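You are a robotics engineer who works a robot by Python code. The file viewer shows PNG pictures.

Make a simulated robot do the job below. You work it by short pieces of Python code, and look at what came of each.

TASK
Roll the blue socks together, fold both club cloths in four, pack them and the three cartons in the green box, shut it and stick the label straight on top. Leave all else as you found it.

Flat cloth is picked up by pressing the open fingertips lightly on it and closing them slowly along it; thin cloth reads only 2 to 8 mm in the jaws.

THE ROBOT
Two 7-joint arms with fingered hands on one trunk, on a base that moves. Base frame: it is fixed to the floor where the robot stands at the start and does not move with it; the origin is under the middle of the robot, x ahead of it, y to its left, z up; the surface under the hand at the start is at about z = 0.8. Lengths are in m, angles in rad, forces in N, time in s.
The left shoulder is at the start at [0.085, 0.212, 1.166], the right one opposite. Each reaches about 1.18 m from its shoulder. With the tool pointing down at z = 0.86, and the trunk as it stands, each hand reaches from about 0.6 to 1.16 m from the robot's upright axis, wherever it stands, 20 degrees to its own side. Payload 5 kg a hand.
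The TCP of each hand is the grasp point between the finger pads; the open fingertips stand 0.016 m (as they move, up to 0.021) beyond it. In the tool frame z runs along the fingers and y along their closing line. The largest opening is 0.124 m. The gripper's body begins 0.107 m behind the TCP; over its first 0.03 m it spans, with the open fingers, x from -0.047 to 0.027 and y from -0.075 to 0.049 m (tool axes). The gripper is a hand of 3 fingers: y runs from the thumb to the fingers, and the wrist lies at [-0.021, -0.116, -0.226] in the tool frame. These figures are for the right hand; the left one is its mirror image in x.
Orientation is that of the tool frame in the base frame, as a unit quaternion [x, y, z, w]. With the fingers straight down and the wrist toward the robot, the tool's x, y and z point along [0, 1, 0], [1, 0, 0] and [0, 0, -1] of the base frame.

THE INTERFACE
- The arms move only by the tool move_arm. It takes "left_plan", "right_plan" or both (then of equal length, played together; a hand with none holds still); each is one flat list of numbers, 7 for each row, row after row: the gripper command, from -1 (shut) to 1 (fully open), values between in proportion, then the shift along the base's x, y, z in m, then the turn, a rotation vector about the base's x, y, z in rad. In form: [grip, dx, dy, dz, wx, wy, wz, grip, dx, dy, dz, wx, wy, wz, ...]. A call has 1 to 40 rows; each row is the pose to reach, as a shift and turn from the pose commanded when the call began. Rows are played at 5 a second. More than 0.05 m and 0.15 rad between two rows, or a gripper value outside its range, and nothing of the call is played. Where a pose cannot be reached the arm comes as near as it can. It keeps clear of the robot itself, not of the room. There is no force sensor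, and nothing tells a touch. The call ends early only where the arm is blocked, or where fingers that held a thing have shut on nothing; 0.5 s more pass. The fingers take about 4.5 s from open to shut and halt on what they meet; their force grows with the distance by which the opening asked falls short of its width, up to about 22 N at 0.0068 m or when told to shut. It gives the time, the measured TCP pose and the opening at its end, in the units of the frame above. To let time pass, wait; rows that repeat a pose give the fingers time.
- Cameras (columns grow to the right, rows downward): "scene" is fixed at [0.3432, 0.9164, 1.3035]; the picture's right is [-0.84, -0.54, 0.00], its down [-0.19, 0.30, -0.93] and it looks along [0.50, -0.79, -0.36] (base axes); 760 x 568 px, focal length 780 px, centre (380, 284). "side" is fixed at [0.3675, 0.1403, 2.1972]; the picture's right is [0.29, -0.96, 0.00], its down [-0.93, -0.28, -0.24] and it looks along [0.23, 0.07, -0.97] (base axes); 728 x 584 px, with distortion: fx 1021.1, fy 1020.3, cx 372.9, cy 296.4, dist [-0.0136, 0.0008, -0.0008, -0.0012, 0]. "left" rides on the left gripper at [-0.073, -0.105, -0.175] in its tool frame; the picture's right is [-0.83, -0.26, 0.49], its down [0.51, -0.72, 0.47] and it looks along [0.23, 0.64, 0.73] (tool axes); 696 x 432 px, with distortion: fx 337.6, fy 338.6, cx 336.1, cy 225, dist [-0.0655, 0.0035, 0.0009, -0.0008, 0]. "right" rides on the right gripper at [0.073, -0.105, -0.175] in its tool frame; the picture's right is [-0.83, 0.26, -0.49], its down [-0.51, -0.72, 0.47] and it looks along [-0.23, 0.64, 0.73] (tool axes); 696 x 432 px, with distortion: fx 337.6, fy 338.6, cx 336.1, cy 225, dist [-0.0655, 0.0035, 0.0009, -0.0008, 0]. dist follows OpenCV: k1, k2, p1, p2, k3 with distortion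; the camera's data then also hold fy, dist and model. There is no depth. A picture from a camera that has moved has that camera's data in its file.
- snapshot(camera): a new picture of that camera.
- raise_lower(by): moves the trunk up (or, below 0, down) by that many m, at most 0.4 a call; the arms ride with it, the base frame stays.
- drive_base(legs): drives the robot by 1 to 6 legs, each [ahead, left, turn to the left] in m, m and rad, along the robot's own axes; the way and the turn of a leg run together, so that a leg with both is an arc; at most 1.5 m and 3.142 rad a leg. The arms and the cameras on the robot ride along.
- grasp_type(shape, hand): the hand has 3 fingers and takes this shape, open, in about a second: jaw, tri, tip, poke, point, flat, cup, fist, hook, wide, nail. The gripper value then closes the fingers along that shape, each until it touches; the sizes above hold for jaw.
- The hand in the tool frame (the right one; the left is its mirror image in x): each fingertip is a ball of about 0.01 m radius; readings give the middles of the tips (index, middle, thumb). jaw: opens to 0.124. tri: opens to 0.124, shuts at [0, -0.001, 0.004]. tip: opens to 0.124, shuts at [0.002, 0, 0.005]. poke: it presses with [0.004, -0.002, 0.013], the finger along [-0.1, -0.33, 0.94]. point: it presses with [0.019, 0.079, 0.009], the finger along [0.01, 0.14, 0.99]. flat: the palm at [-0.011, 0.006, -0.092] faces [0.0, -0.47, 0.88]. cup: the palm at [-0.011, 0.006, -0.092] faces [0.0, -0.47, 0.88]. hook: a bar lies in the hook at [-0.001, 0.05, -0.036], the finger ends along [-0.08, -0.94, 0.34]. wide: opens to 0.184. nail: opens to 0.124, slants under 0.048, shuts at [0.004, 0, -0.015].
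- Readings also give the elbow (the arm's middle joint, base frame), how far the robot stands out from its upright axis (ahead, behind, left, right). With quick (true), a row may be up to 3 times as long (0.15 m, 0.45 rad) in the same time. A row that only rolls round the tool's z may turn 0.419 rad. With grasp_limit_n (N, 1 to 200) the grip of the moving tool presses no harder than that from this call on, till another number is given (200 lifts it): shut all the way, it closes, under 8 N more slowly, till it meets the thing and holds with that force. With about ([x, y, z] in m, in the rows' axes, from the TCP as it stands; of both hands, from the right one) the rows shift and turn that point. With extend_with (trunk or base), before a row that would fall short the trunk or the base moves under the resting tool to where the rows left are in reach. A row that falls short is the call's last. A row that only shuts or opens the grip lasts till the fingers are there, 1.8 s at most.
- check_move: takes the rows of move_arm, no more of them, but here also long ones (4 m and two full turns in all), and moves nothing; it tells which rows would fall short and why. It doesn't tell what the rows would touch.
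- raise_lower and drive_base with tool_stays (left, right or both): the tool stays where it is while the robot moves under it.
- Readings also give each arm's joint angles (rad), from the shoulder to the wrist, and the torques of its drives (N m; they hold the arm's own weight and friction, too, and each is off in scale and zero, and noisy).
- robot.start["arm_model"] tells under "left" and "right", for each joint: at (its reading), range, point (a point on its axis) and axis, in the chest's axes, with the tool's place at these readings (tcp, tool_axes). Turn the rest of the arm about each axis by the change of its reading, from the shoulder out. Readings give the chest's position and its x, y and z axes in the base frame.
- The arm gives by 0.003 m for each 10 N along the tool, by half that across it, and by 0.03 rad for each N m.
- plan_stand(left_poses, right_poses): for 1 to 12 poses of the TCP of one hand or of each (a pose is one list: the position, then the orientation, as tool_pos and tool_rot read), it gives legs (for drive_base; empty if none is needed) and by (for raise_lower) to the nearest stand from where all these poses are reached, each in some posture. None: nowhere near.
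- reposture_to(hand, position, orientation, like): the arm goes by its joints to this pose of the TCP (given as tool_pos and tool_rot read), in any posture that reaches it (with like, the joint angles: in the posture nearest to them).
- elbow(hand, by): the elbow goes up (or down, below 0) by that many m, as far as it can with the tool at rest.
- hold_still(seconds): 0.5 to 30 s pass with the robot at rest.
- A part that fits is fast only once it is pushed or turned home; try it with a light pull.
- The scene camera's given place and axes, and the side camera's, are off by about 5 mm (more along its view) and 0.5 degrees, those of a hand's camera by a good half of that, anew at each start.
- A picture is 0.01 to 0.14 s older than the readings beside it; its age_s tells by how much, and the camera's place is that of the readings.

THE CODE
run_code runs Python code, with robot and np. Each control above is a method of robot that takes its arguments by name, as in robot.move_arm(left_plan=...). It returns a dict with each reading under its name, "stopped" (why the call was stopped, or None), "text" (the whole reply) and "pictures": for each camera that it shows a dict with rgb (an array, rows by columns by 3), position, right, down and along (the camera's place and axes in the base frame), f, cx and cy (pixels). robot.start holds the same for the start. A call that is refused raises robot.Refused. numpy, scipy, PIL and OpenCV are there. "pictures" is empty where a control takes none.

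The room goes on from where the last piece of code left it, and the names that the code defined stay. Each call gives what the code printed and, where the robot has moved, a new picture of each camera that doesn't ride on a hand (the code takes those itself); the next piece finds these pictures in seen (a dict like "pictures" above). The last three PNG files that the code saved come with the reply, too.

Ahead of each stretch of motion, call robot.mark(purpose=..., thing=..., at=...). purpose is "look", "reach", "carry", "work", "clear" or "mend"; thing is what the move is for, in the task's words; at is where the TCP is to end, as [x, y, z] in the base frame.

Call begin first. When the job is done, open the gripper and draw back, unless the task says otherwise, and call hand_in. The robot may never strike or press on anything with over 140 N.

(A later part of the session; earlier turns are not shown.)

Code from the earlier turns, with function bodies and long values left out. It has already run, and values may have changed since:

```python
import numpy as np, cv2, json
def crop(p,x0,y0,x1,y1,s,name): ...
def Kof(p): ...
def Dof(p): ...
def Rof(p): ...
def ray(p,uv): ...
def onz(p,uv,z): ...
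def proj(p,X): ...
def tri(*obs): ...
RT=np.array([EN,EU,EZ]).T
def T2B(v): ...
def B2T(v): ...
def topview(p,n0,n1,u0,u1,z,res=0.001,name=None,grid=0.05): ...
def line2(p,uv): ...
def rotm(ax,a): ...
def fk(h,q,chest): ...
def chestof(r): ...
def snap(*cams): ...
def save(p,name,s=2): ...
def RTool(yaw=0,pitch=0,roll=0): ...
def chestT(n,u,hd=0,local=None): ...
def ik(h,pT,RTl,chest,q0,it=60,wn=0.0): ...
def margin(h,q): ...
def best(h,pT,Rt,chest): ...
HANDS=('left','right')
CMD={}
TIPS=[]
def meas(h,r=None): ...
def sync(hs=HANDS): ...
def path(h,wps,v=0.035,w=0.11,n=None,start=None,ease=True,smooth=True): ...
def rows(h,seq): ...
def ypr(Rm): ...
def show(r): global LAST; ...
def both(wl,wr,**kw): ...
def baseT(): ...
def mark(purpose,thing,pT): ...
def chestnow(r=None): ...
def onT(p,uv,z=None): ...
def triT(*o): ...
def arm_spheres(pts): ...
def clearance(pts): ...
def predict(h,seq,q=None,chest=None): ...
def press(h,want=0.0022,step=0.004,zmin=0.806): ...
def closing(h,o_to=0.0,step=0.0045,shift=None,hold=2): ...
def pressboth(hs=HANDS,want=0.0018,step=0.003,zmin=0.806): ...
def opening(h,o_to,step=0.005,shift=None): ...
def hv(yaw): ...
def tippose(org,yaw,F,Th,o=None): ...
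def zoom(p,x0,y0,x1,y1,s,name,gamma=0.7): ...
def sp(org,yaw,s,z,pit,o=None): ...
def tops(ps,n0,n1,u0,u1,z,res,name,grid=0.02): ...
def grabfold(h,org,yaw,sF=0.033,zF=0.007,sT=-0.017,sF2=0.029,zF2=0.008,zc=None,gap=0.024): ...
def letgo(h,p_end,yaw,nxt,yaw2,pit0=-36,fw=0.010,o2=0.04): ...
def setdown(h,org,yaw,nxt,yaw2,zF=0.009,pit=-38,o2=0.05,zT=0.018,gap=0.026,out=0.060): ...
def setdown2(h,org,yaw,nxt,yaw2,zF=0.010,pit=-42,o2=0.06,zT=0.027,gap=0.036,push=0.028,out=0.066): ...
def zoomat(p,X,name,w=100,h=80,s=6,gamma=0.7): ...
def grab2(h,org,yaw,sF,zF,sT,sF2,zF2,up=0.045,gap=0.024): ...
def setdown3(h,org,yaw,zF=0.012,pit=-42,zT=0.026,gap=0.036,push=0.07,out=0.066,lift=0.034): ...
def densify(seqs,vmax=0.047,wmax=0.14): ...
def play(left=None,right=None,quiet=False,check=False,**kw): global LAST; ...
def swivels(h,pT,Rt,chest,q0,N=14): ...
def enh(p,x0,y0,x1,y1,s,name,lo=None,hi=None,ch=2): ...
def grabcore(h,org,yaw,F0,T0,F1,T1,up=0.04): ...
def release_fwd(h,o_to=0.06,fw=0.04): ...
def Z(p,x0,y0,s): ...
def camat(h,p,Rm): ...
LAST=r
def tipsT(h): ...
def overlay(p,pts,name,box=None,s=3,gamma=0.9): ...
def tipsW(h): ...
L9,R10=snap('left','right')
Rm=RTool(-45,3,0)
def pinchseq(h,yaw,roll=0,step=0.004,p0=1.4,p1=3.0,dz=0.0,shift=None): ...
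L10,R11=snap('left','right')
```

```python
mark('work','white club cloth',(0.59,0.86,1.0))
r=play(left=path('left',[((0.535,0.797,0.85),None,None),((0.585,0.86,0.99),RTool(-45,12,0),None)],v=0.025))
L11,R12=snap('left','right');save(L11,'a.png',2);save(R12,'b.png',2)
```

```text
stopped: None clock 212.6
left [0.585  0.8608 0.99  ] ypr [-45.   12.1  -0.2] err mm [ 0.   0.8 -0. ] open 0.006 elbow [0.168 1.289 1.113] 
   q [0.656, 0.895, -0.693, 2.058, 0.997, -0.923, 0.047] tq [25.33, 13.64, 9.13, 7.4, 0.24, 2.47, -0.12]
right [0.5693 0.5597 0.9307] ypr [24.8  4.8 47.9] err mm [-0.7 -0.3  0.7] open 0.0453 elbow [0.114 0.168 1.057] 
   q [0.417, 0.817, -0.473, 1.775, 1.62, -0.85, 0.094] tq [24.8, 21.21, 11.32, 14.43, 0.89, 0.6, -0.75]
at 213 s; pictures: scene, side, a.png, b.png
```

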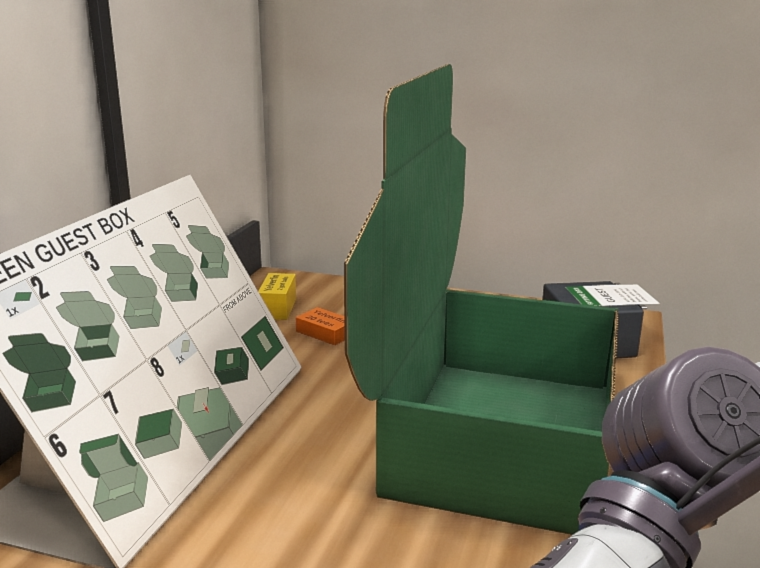

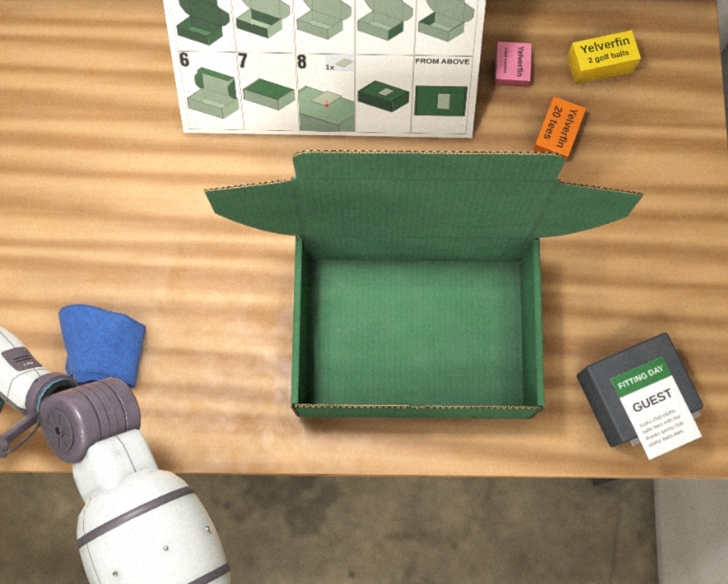

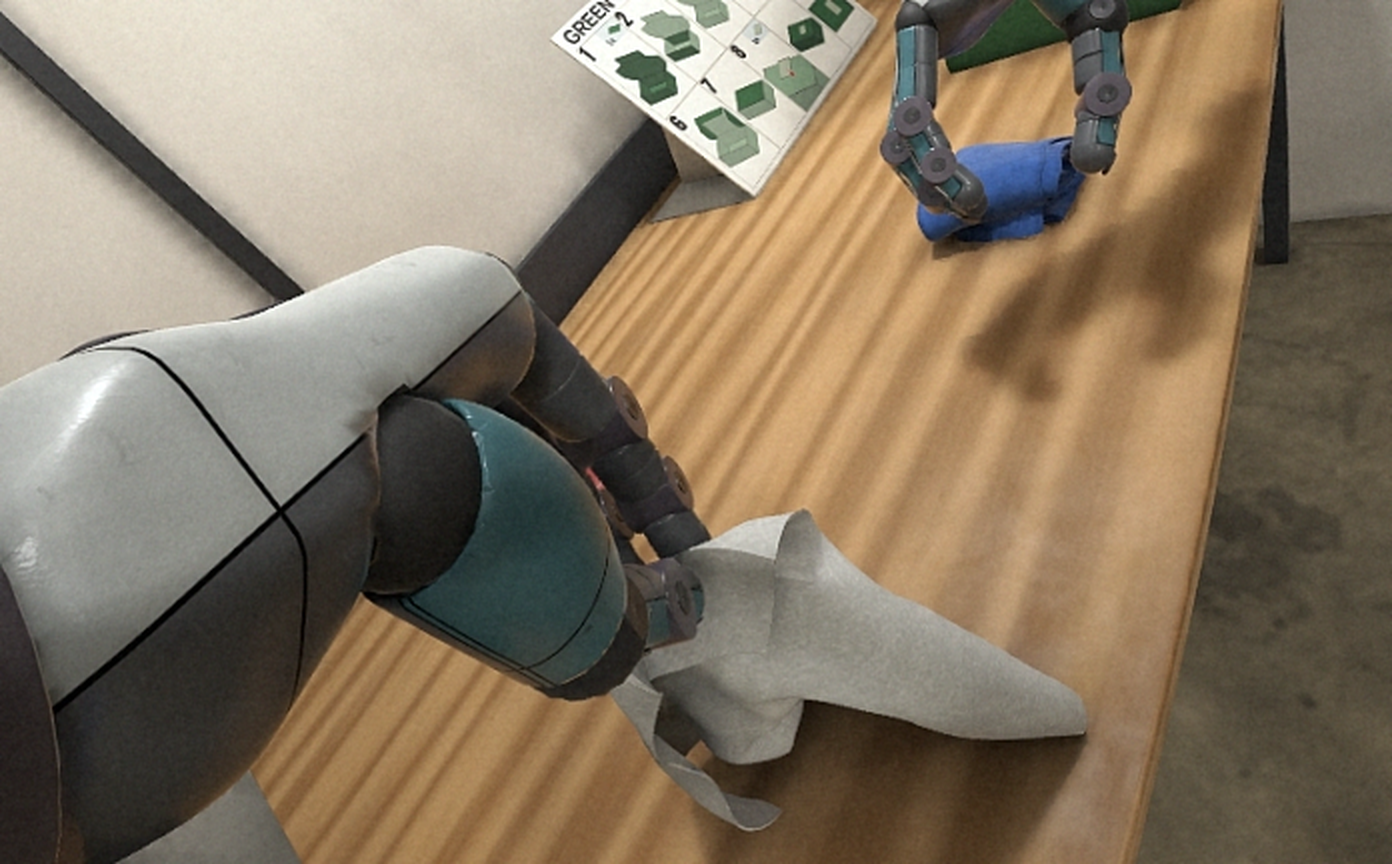

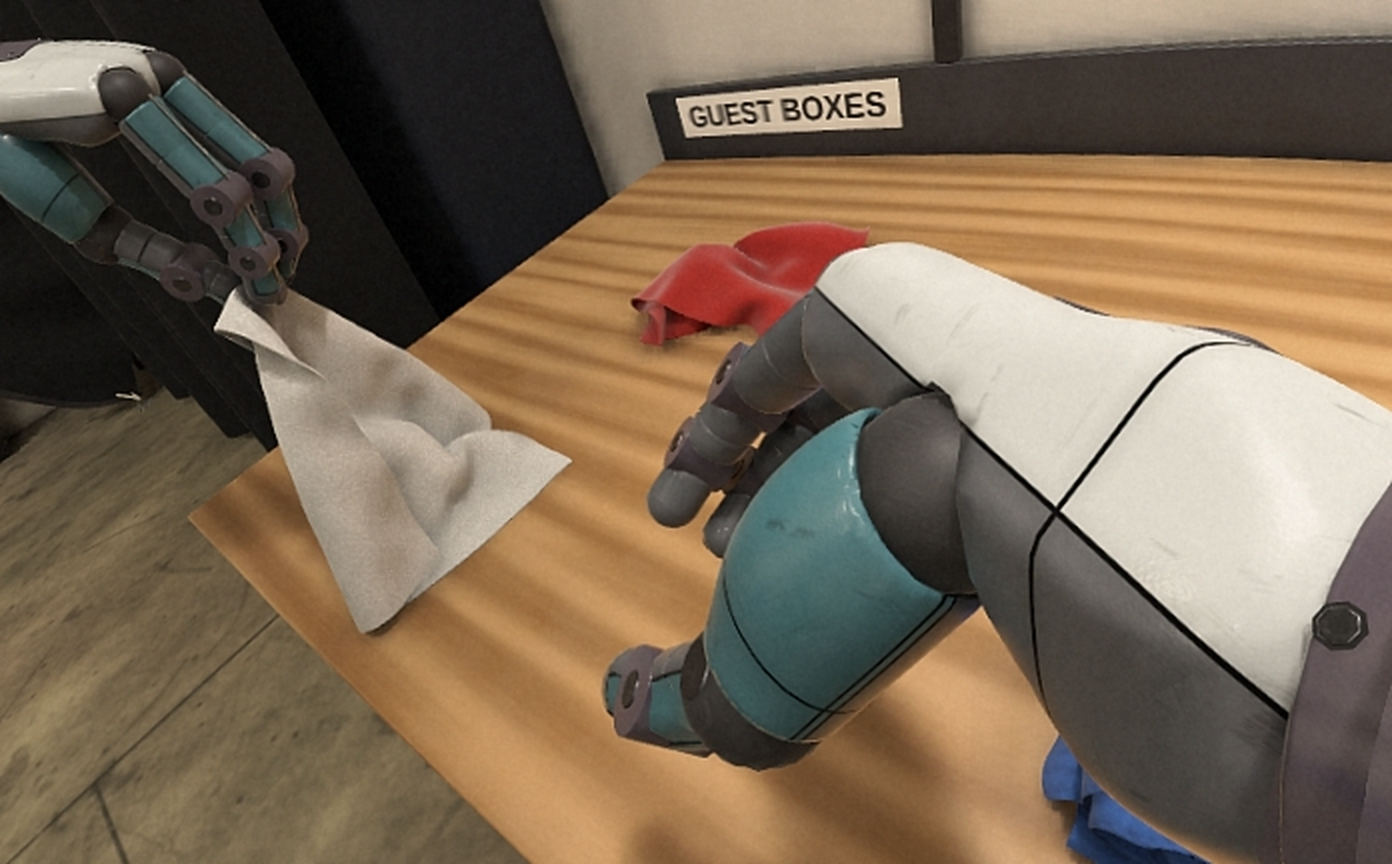

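```python
print(triT((L11,(543,365)),(R12,(184,316))), onT(R12,(285.5,230),0.804))
mark('work','white club cloth',(0.61,0.88,1.10))
sl=path('left',[((0.61,0.88,1.10),RTool(-40,18,0),None)],v=0.025)
predict('left',sl)
r=play(left=sl)
L12,R13=snap('left','right');save(L12,'a.png',2);save(R13,'b.png',2)
```

```text
(array([0.5059, 0.8085, 0.8082]), [0.0034, 0.0034]) [0.6842 0.7961 0.804 ]
left q [ 0.73  0.93 -0.59  2.12  1.03 -0.97  0.16] elbow [0.18  1.302 1.143] err 0.0002 margin 0.39 {}
stopped: None clock 214.8
left [0.6094 0.8799 1.0999] ypr [-40.   18.    0.1] err mm [-0.6 -0.1 -0.1] open 0.006 elbow [0.18  1.301 1.143] 
   q [0.731, 0.935, -0.588, 2.121, 1.025, -0.965, 0.161] tq [27.27, 13.31, 9.13, 5.76, -0.17, 2.54, -0.09]
right [0.5692 0.5596 0.9307] ypr [24.8  4.8 47.9] err mm [-0.8 -0.4  0.7] open 0.0453 elbow [0.114 0.168 1.057] 
   q [0.417, 0.817, -0.473, 1.775, 1.62, -0.852, 0.094] tq [24.44, 20.72, 11.58, 14.2, 0.86, 0.55, -0.75]
at 216 s; pictures: scene, side, a.png, b.png
```

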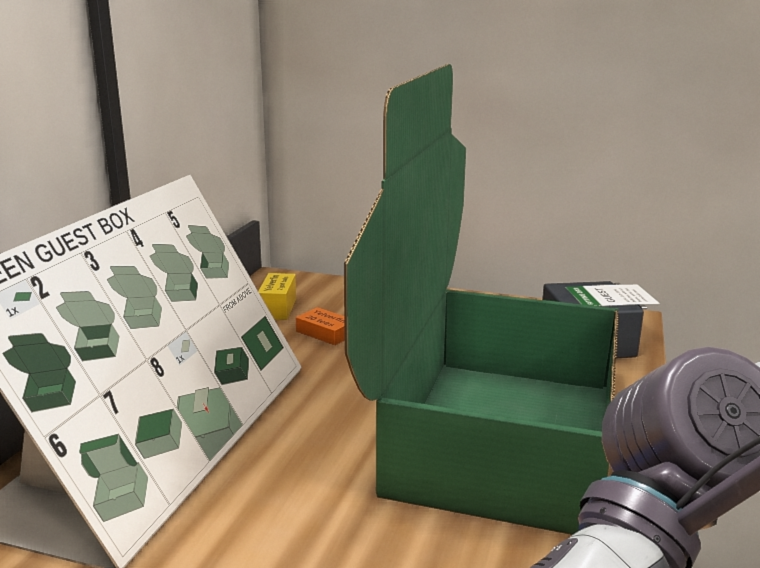

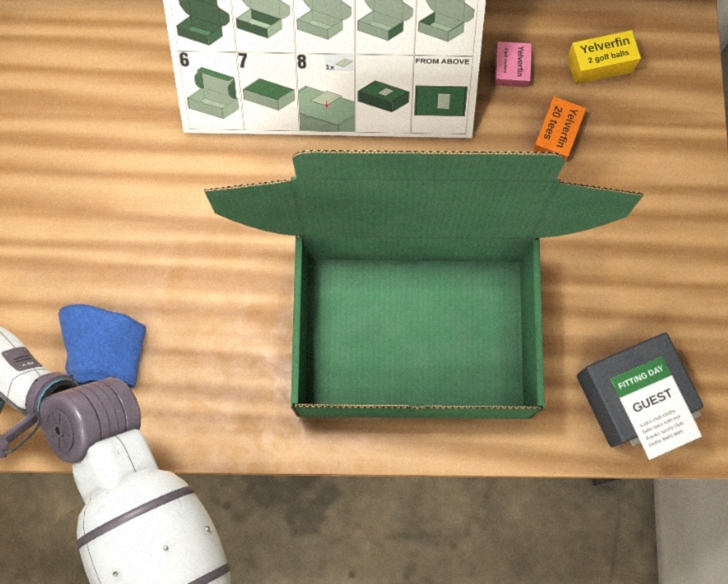

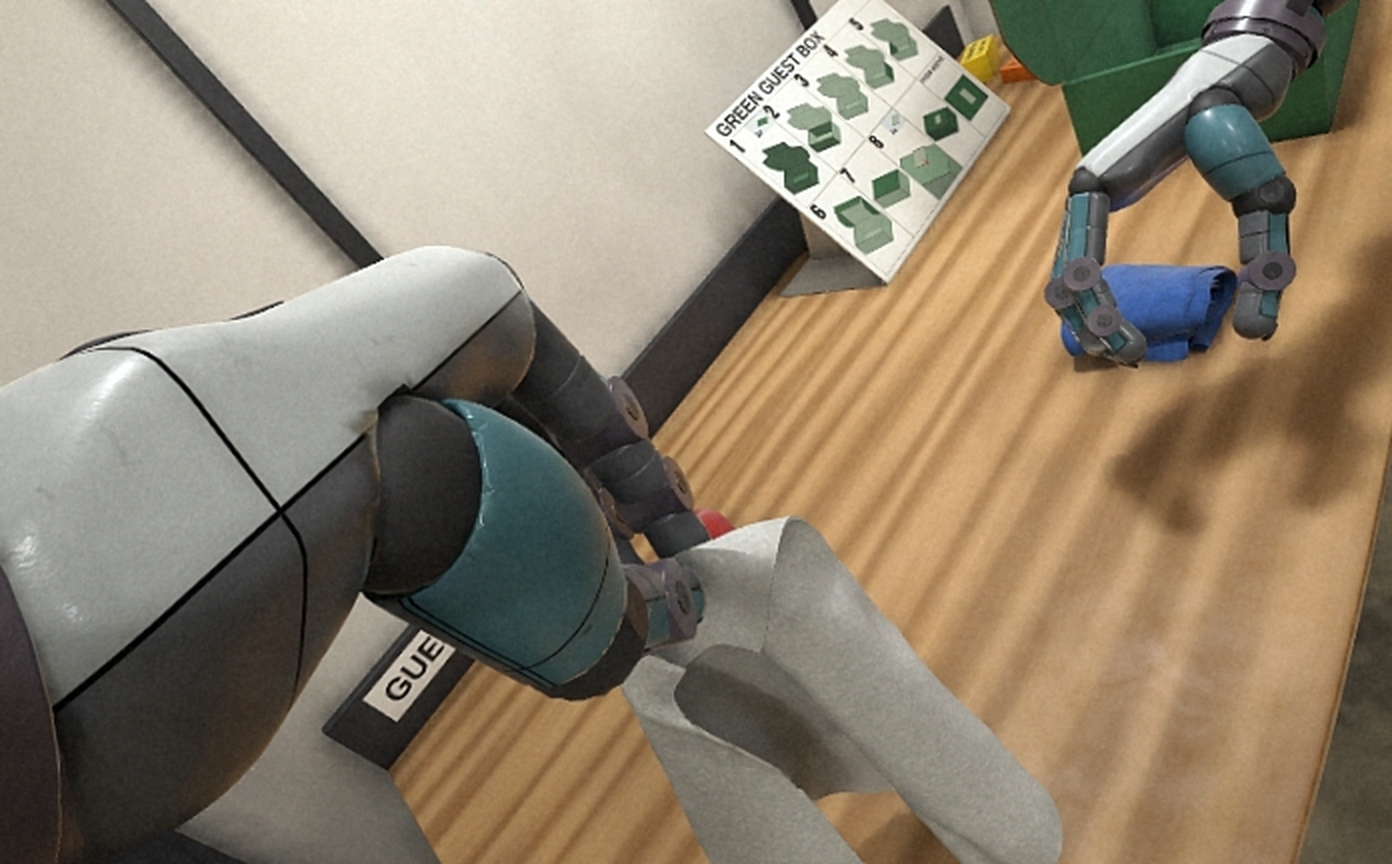

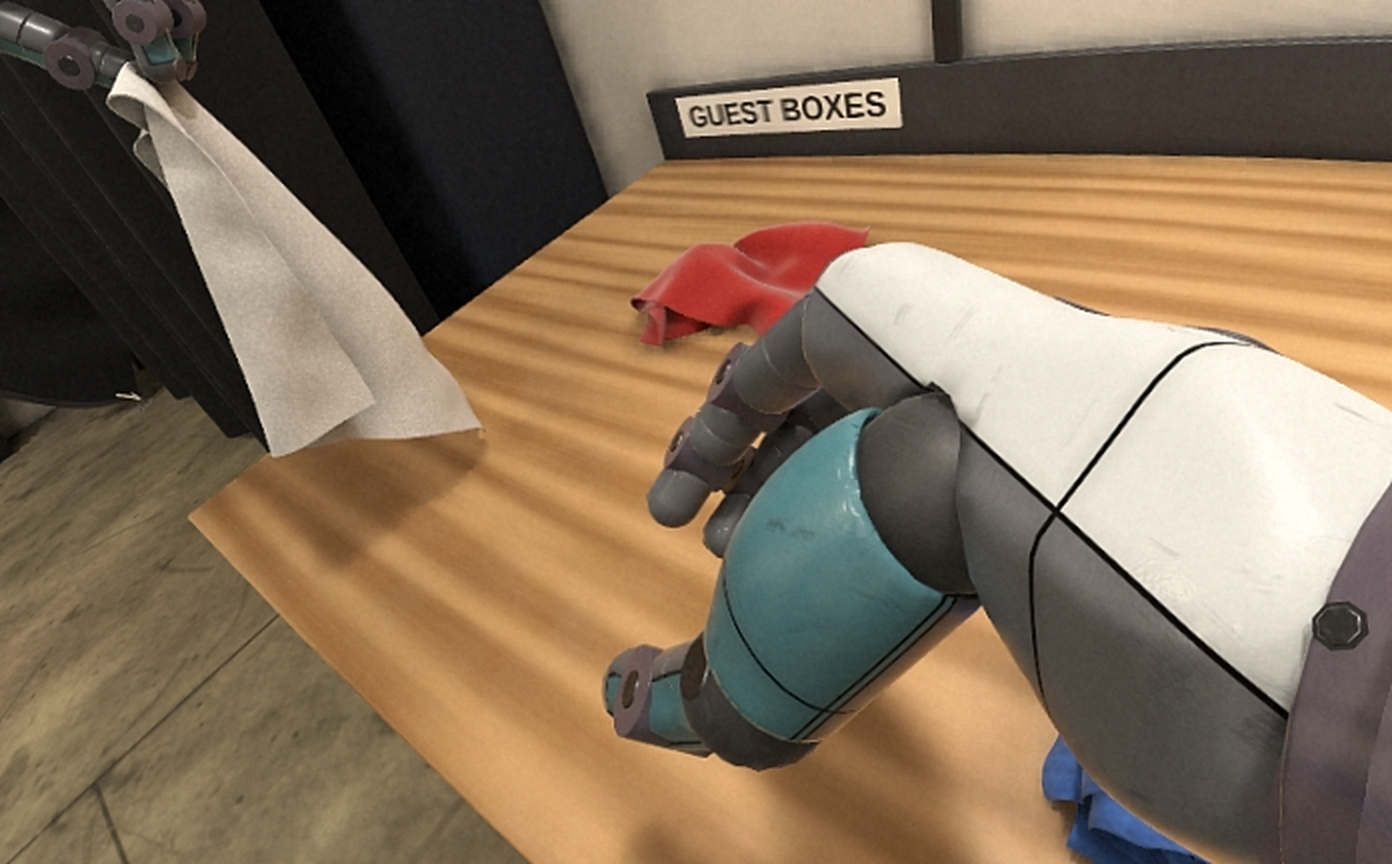

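```python
L13,R14=snap('left','right')
zoom(L13,290,240,560,432,4,'a.png',1.0);zoom(R14,40,15,260,245,4.5,'b.png',1.2);zoom(L11,290,240,560,432,4,'c.png',1.0)
print(B2T(L13['position']),B2T(R14['position']))
```

```text
[0.4453 0.9239 1.2338] [0.4907 0.4423 1.0973]
at 218 s; pictures: a.png, b.png, c.png
```

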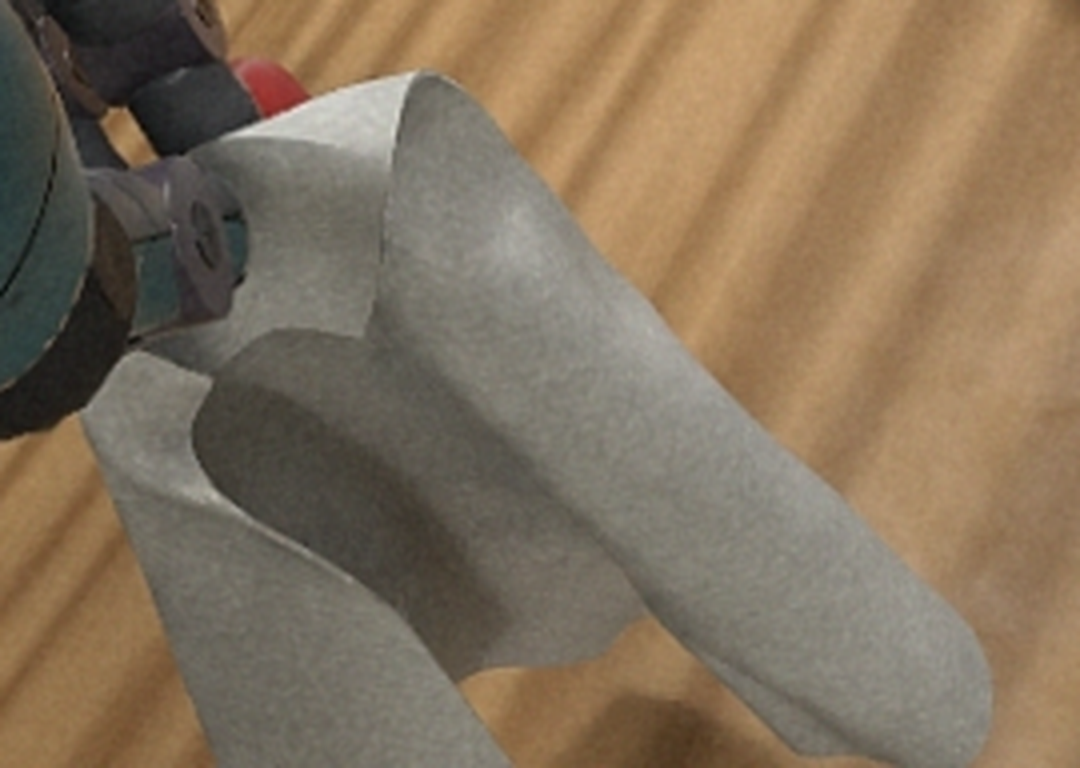

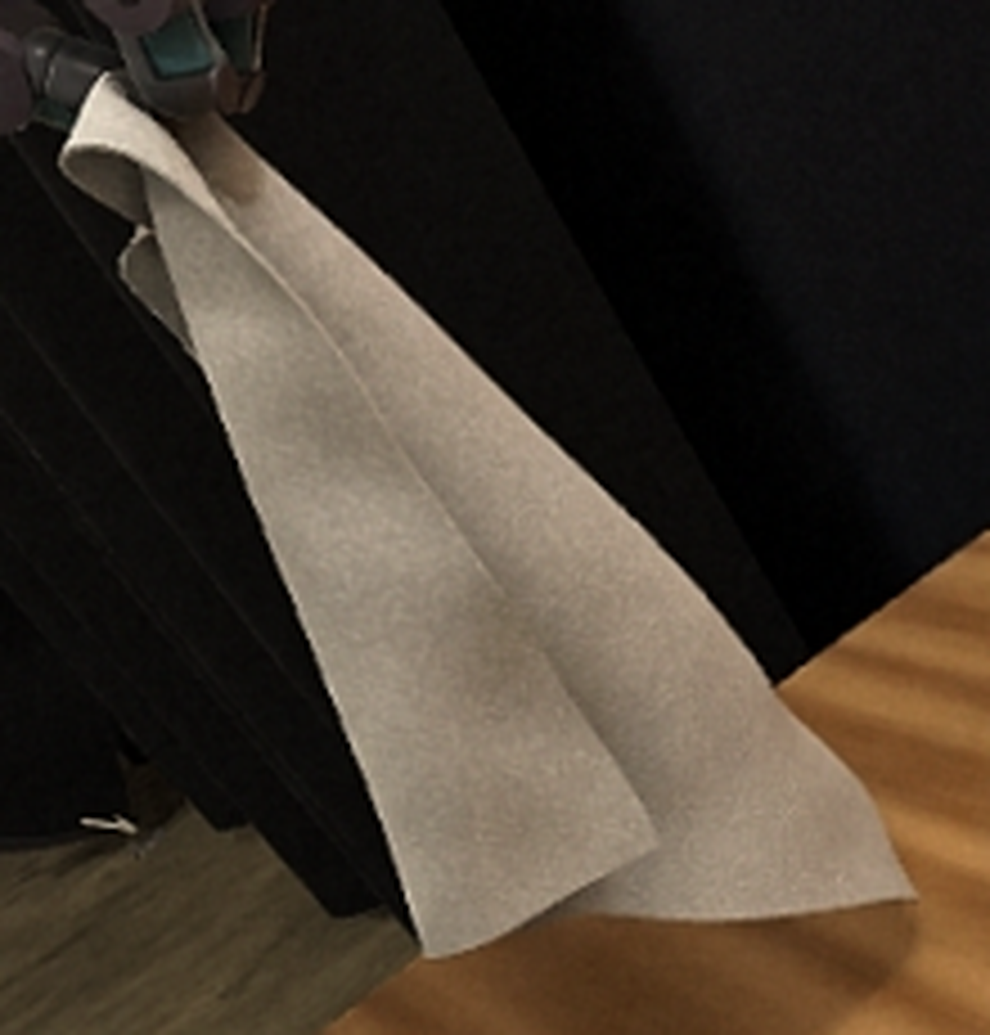

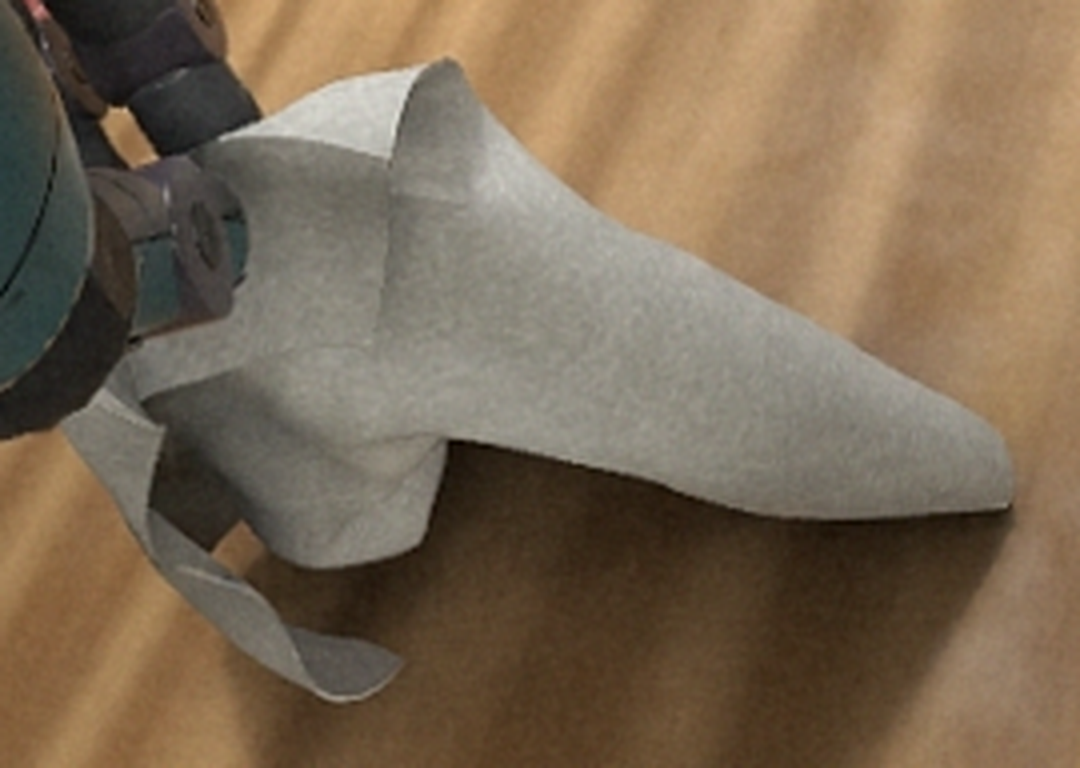

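```python
b=Z(R14,40,15,4.5);a=Z(L13,290,240,4)
def rayT(p,uv):
    o=B2T(p['position']);X=B2T(onz(p,uv,o[2]-0.1)) 
    d=X-o
    d/=np.linalg.norm(d)
    if d@(RT.T@np.array(p['along']))<0:d=-d
    return o,d
PL=meas('left')[0]
o,d=rayT(*b(660,848))
for t in np.arange(0.38,0.52,0.02):
    X=o+t*d;print(round(t,2),np.round(X,3),round(np.linalg.norm(X-PL),3),np.round(proj(L13,T2B(X))))
print('B',onT(*b(917,898),0.805),onT(*b(917,898),0.815))
print('flute',triT(b(425,957),a(975,765)))
print('A tip',triT(b(143,225),a(363,337)))
predict('left',path('left',[((0.61,0.88,1.125),RTool(-90,18,0),None)]))
predict('right',path('right',[((0.64,0.72,0.96),RTool(40,0,55),None),((0.60,0.83,0.92),None,None)]))
```

```text
0.38 [0.583 0.776 0.94 ] 0.193 [511. 307.]
0.4 [0.588 0.793 0.932] 0.191 [501. 326.]
0.42 [0.593 0.811 0.923] 0.19 [491. 344.]
0.44 [0.597 0.828 0.915] 0.192 [482. 363.]
0.46 [0.602 0.846 0.907] 0.196 [472. 381.]
0.48 [0.607 0.863 0.898] 0.202 [462. 398.]
0.5 [0.612 0.881 0.89 ] 0.21 [452. 416.]
0.52 [0.617 0.898 0.882] 0.219 [443. 433.]
B [0.6838 0.8996 0.805 ] [0.6771 0.8839 0.815 ]
flute (array([0.538 , 0.8629, 0.9146]), [0.0014, 0.0014])
A tip (array([0.5885, 0.8788, 1.0831]), [0.0065, 0.0065])
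left q [ 0.97  0.81 -0.64  1.7   1.88 -1.36 -0.93] elbow [0.262 1.259 1.161] err 0.0 margin 0.42 {}
right q [ 0.74  0.36 -0.76  1.44  1.58 -1.04  0.06] elbow [0.269 0.359 1.013] err 0.0 margin 0.76 {}
at 218 s; pictures: none, as the robot has not moved
```

```python
Rg=RTool(24,0,85)
G=np.array([0.568,0.873,0.957]);pre=G-0.09*Rg[:,2]
print(pre)
pl=both([((0.61,0.88,1.125),RTool(-85,18,0),None)],[(pre,Rg,0.036)],v=0.03,w=0.08)
predict('left',pl['left']);predict('right',pl['right'])
mark('reach','white club cloth',G)
r=play(**pl)
L14,R15=snap('left','right');save(L14,'a.png',2);save(R15,'b.png',2)
```

```text
[0.6045 0.7911 0.9648]
left q [ 0.94  0.83 -0.63  1.75  1.84 -1.29 -0.86] elbow [0.251 1.267 1.159] err 0.0 margin 0.41 {}
right q [ 0.52  0.35 -0.53  1.48  1.91 -0.9   0.1 ] elbow [0.186 0.356 0.963] err 0.0003 margin 0.76 {'table': 0.087}
stopped: None clock 220.8
left [0.6099 0.8798 1.1249] ypr [-84.9  18.1   0.3] err mm [-0.1 -0.2 -0.1] open 0.006 elbow [0.25  1.267 1.157] 
   q [0.932, 0.824, -0.618, 1.754, 1.831, -1.295, -0.857] tq [33.85, 11.84, 9.08, 6.05, 1.55, 1.83, -0.13]
right [0.6041 0.791  0.9656] ypr [21.8 -2.  85. ] err mm [-0.4 -0.1  0.8] open 0.0354 elbow [0.185 0.356 0.963] 
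   q [0.513, 0.356, -0.527, 1.482, 1.899, -0.894, 0.106] tq [29.15, 3.59, 6.25, 18.02, 1.21, -0.1, -0.86]
at 222 s; pictures: scene, side, a.png, b.png
```

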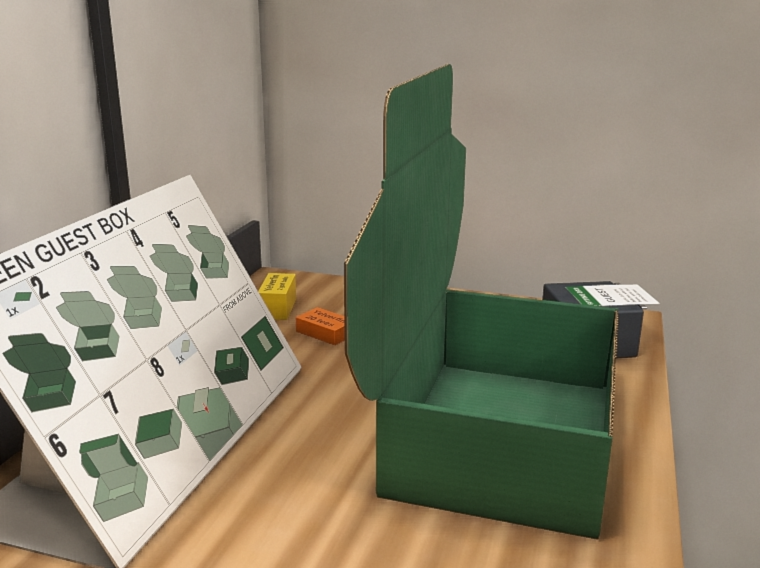

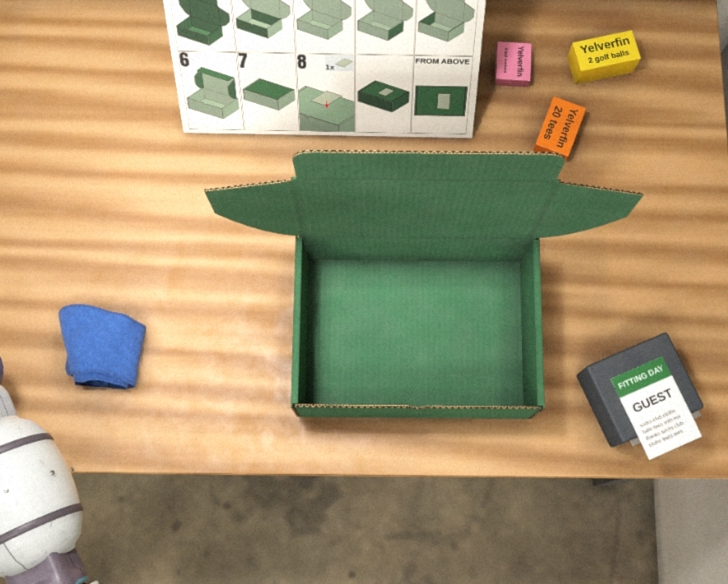

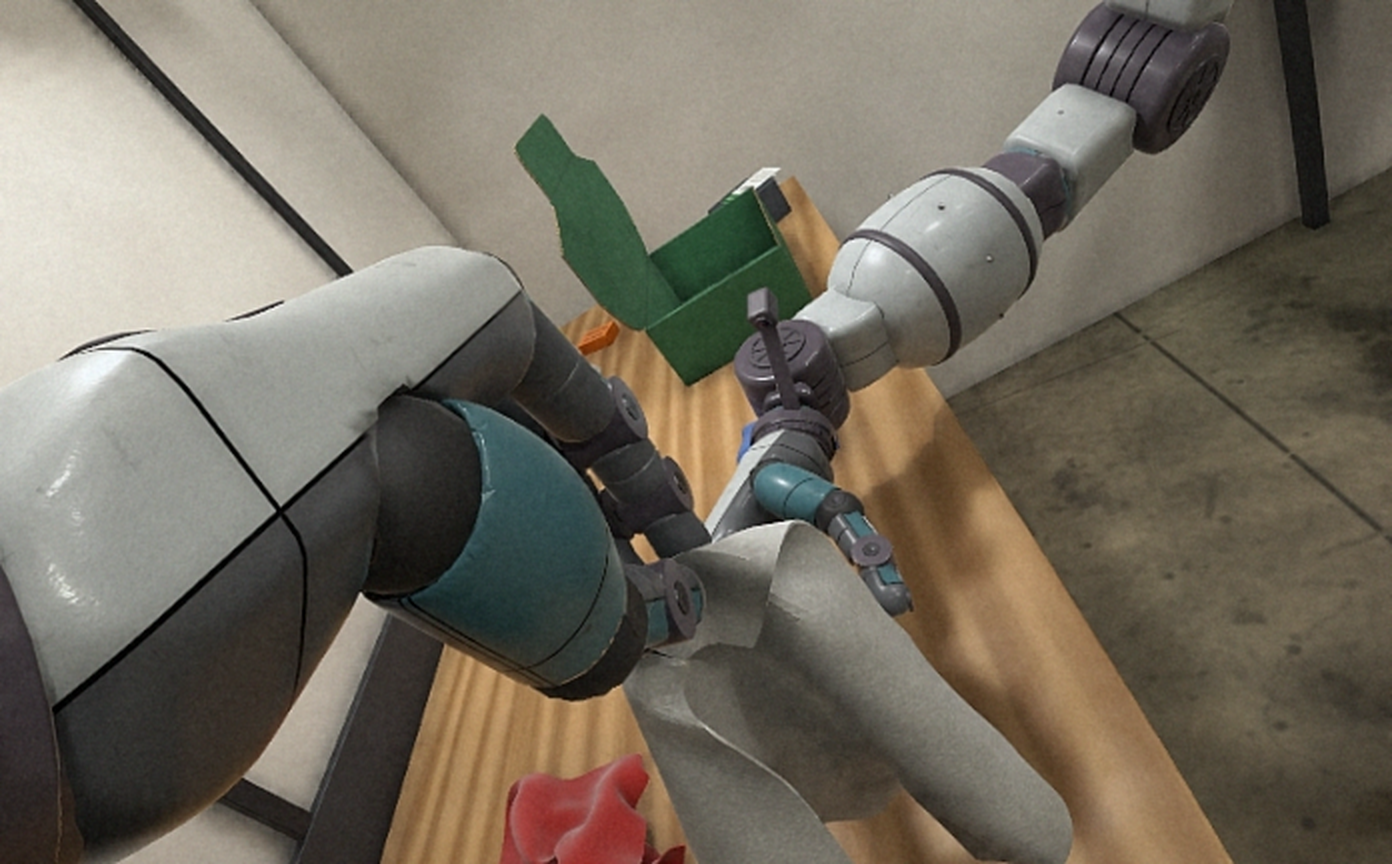

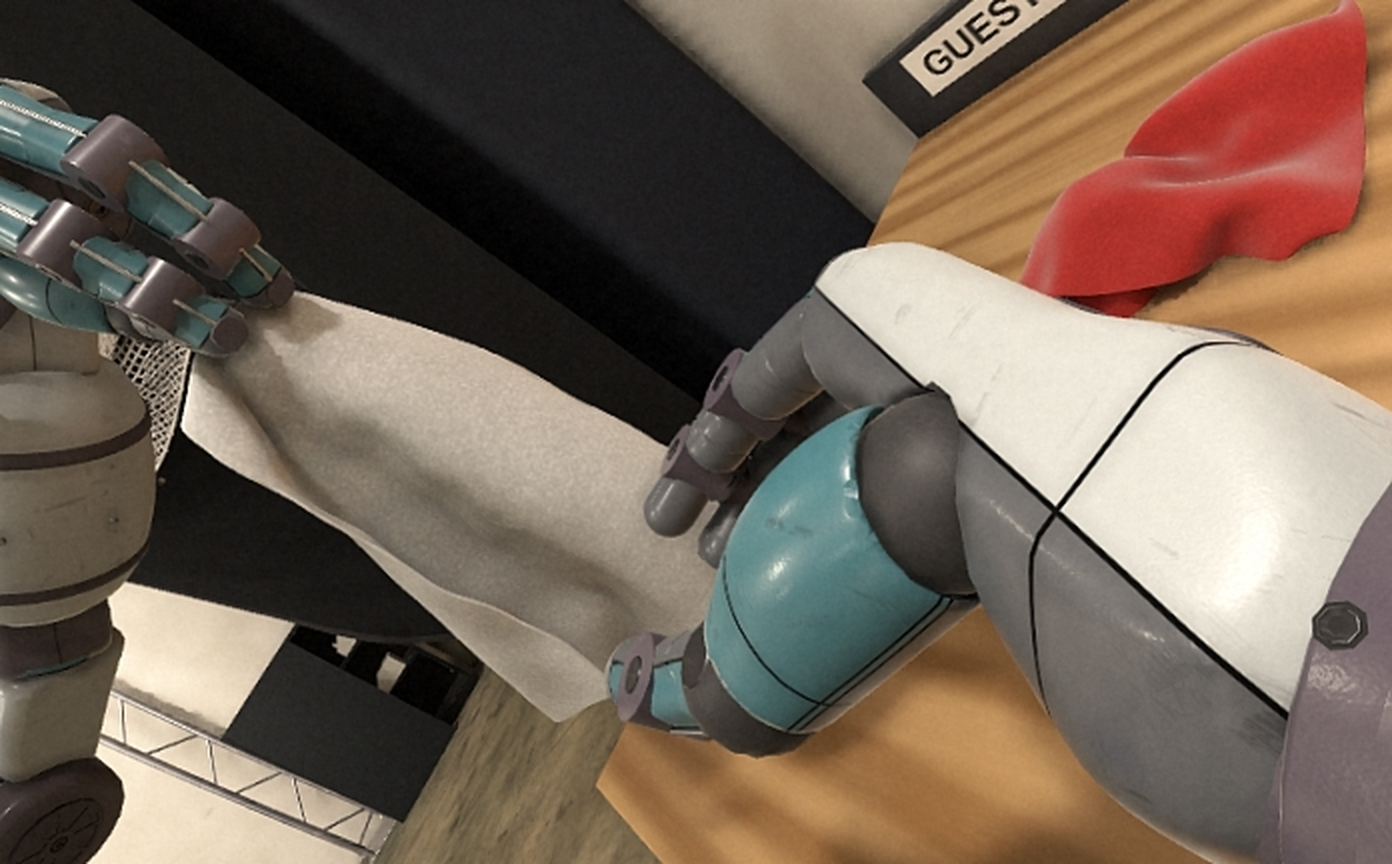

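```python
R16,L15=snap('right','left')
PL2=meas('left')[0];Rz=rotm([0,0,1],np.radians(-45))
mv=lambda X:PL2+Rz@(X-PL)
pts=[mv(o+t*d) for t in np.arange(0.40,0.50,0.01)]
print(np.round(pts,3))
fl=mv(np.array([0.538,0.8629,0.9146]))
o2,d2=rayT(*b(540,640))
pts2=[mv(o2+t*d2) for t in np.arange(0.40,0.50,0.02)]
overlay(R16,pts+[fl]+pts2,'a.png',(180,220,380,400),5,1.0)
overlay(L15,pts+[fl]+tipsW('right'),'b.png',(340,220,560,432),4,1.0)
```

```text
[[0.533 0.834 0.957]
 [0.541 0.838 0.952]
 [0.549 0.843 0.948]
 [0.557 0.847 0.944]
 [0.565 0.852 0.94 ]
 [0.573 0.856 0.936]
 [0.581 0.861 0.932]
 [0.589 0.865 0.928]
 [0.597 0.87  0.923]
 [0.605 0.874 0.919]]
at 222 s; pictures: a.png, b.png
```

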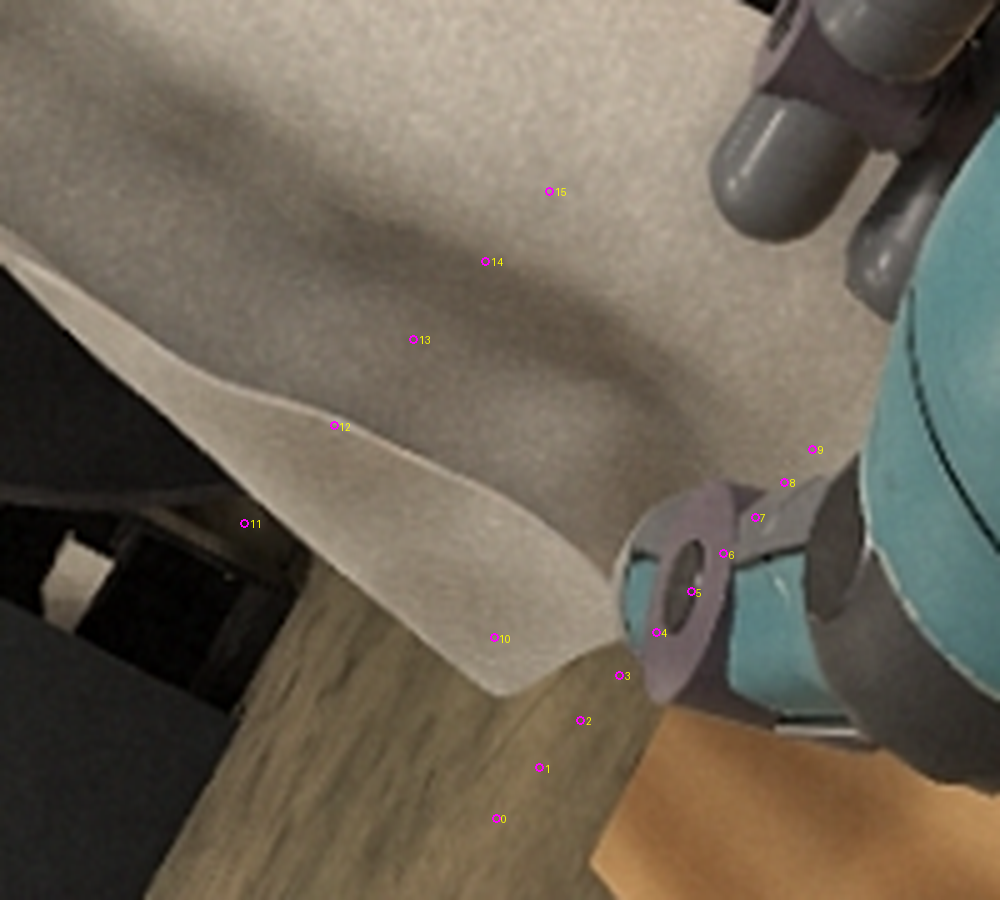

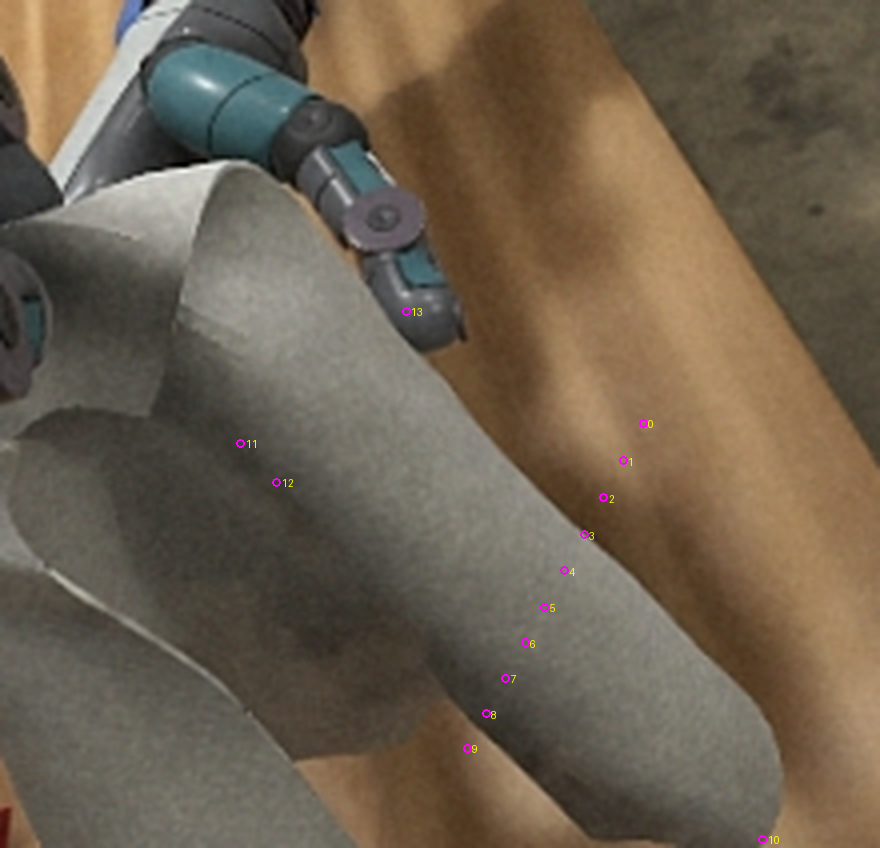

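```python
Rg=RTool(20,0,85)
G=np.array([0.555,0.870,0.962])
mark('reach','white club cloth',G)
r=play(right=path('right',[(G-0.07*Rg[:,2],Rg,0.04),(G-0.03*Rg[:,2],Rg,0.04)],v=0.02))
R17,L16=snap('right','left');zoom(R17,180,200,420,400,4.5,'a.png',1.0);zoom(L16,340,220,560,432,4,'b.png',1.0)
```

```text
stopped: None clock 224.0
left [0.6099 0.8798 1.1251] ypr [-84.9  18.1   0.3] err mm [-0.1 -0.2  0.1] open 0.006 elbow [0.25  1.266 1.158] 
   q [0.932, 0.826, -0.618, 1.754, 1.831, -1.295, -0.855] tq [32.6, 11.12, 9.17, 5.45, 1.62, 1.69, -0.15]
right [0.5637 0.8415 0.9654] ypr [17.6 -2.5 84.7] err mm [-1.5 -0.4  0.8] open 0.0387 elbow [0.151 0.363 0.946] 
   q [0.435, 0.342, -0.579, 1.625, 1.766, -0.728, 0.211] tq [26.49, 1.44, 5.78, 18.26, 1.08, 0.16, -0.89]
at 225 s; pictures: scene, side, a.png, b.png
```

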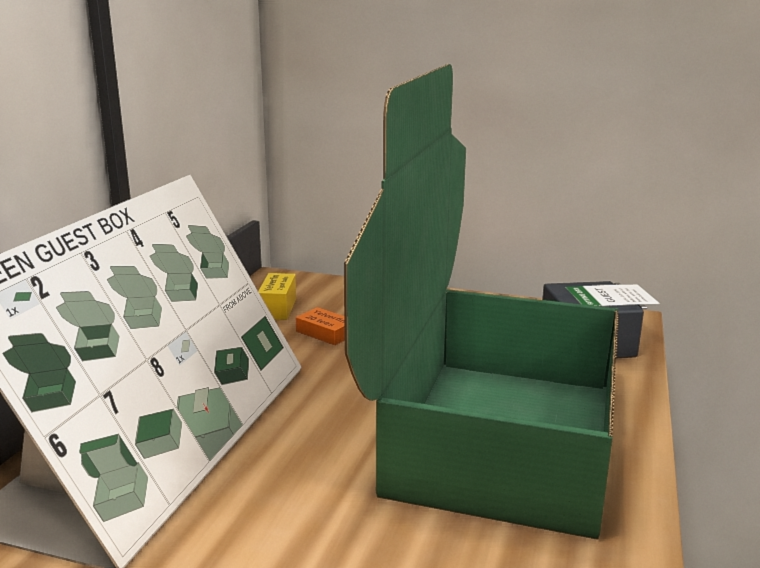

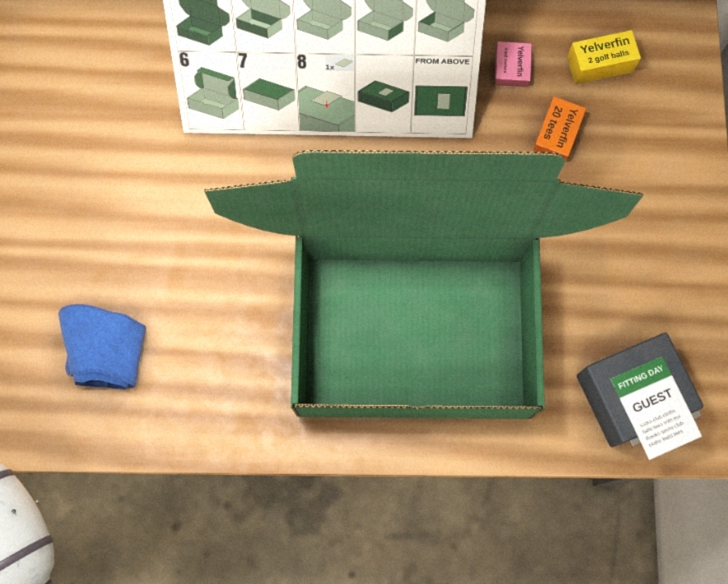

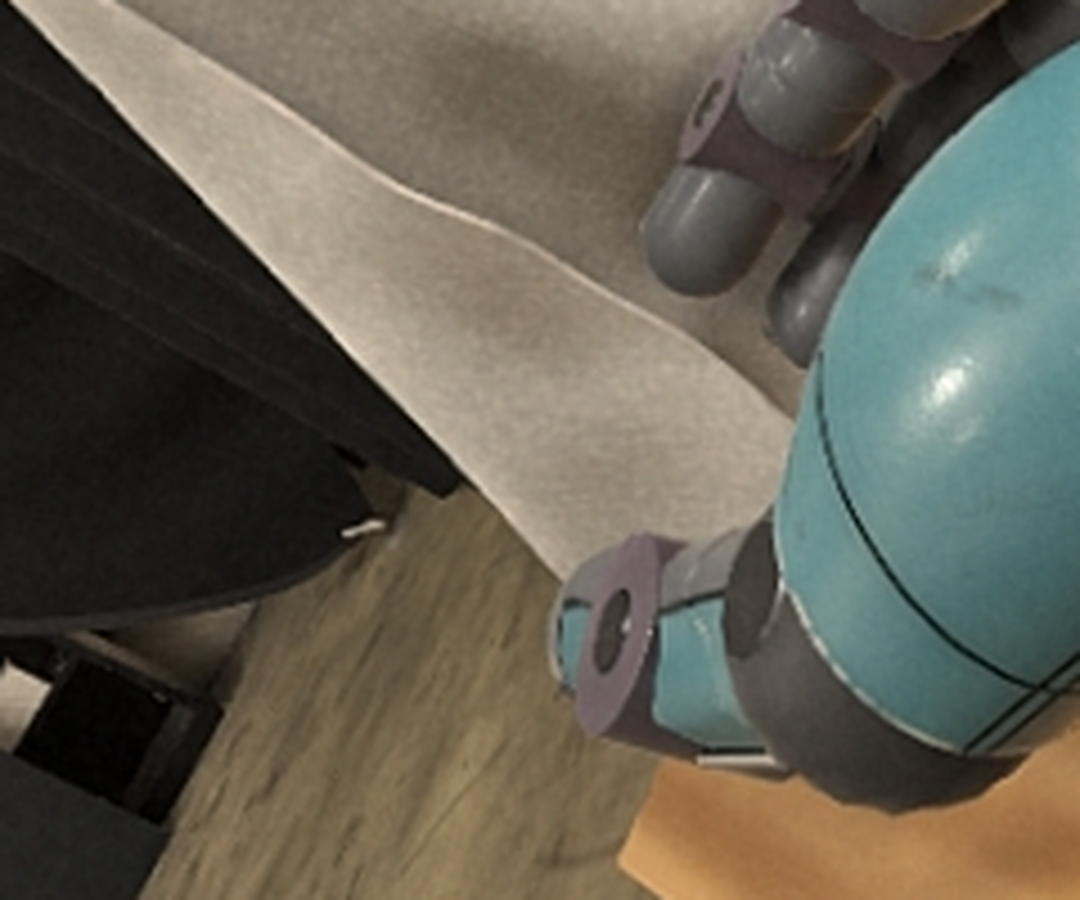

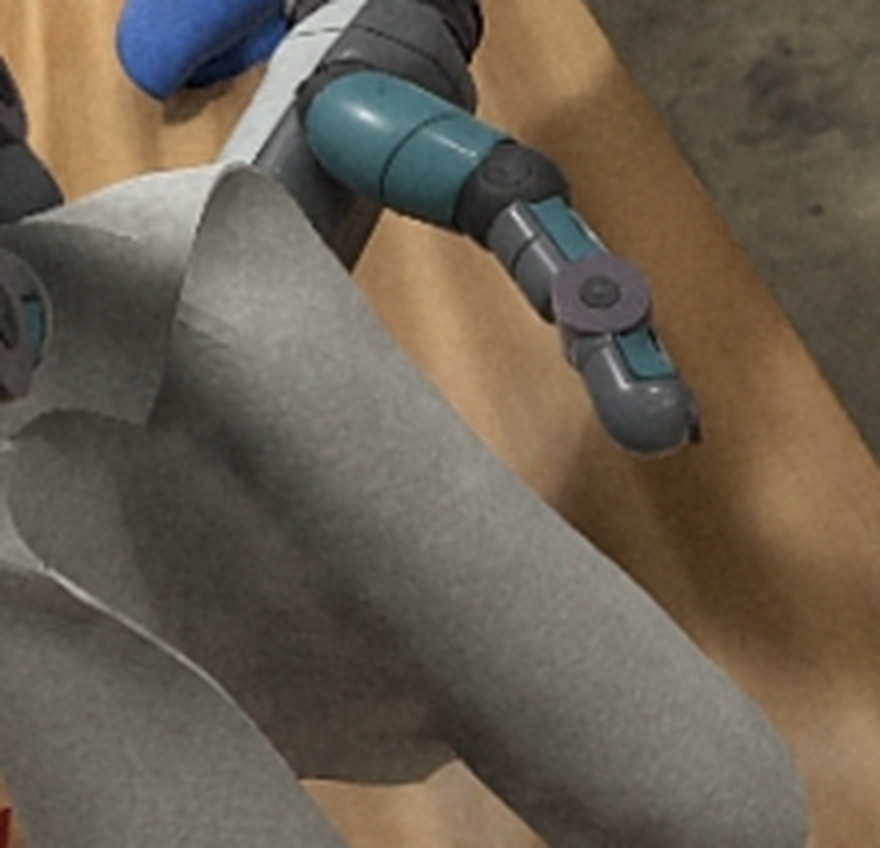

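```python
a=Z(R16,180,220,5);b=Z(R17,180,200,4.5)
p,Rm=meas('right')
for m in [(a(215,380),b(410,195)),(a(320,418),b(500,232)),(a(490,490),b(670,325)),(a(600,580),b(775,405))]:
    X,e=triT(*m);print(np.round(X,3),e,'tool',np.round(Rm.T@(X-p),3))
```

```text
[0.567 0.838 1.022] [0.0003, 0.0003] tool [ 0.055  0.001 -0.01 ]
[0.569 0.84  1.007] [0.0009, 0.0009] tool [ 0.041  0.004 -0.008]
[0.572 0.843 0.979] [0.0005, 0.0005] tool [ 0.013  0.008 -0.003]
[0.569 0.838 0.96 ] [0.0016, 0.0016] tool [-0.006  0.003 -0.005]
at 225 s; pictures: none, as the robot has not moved
```

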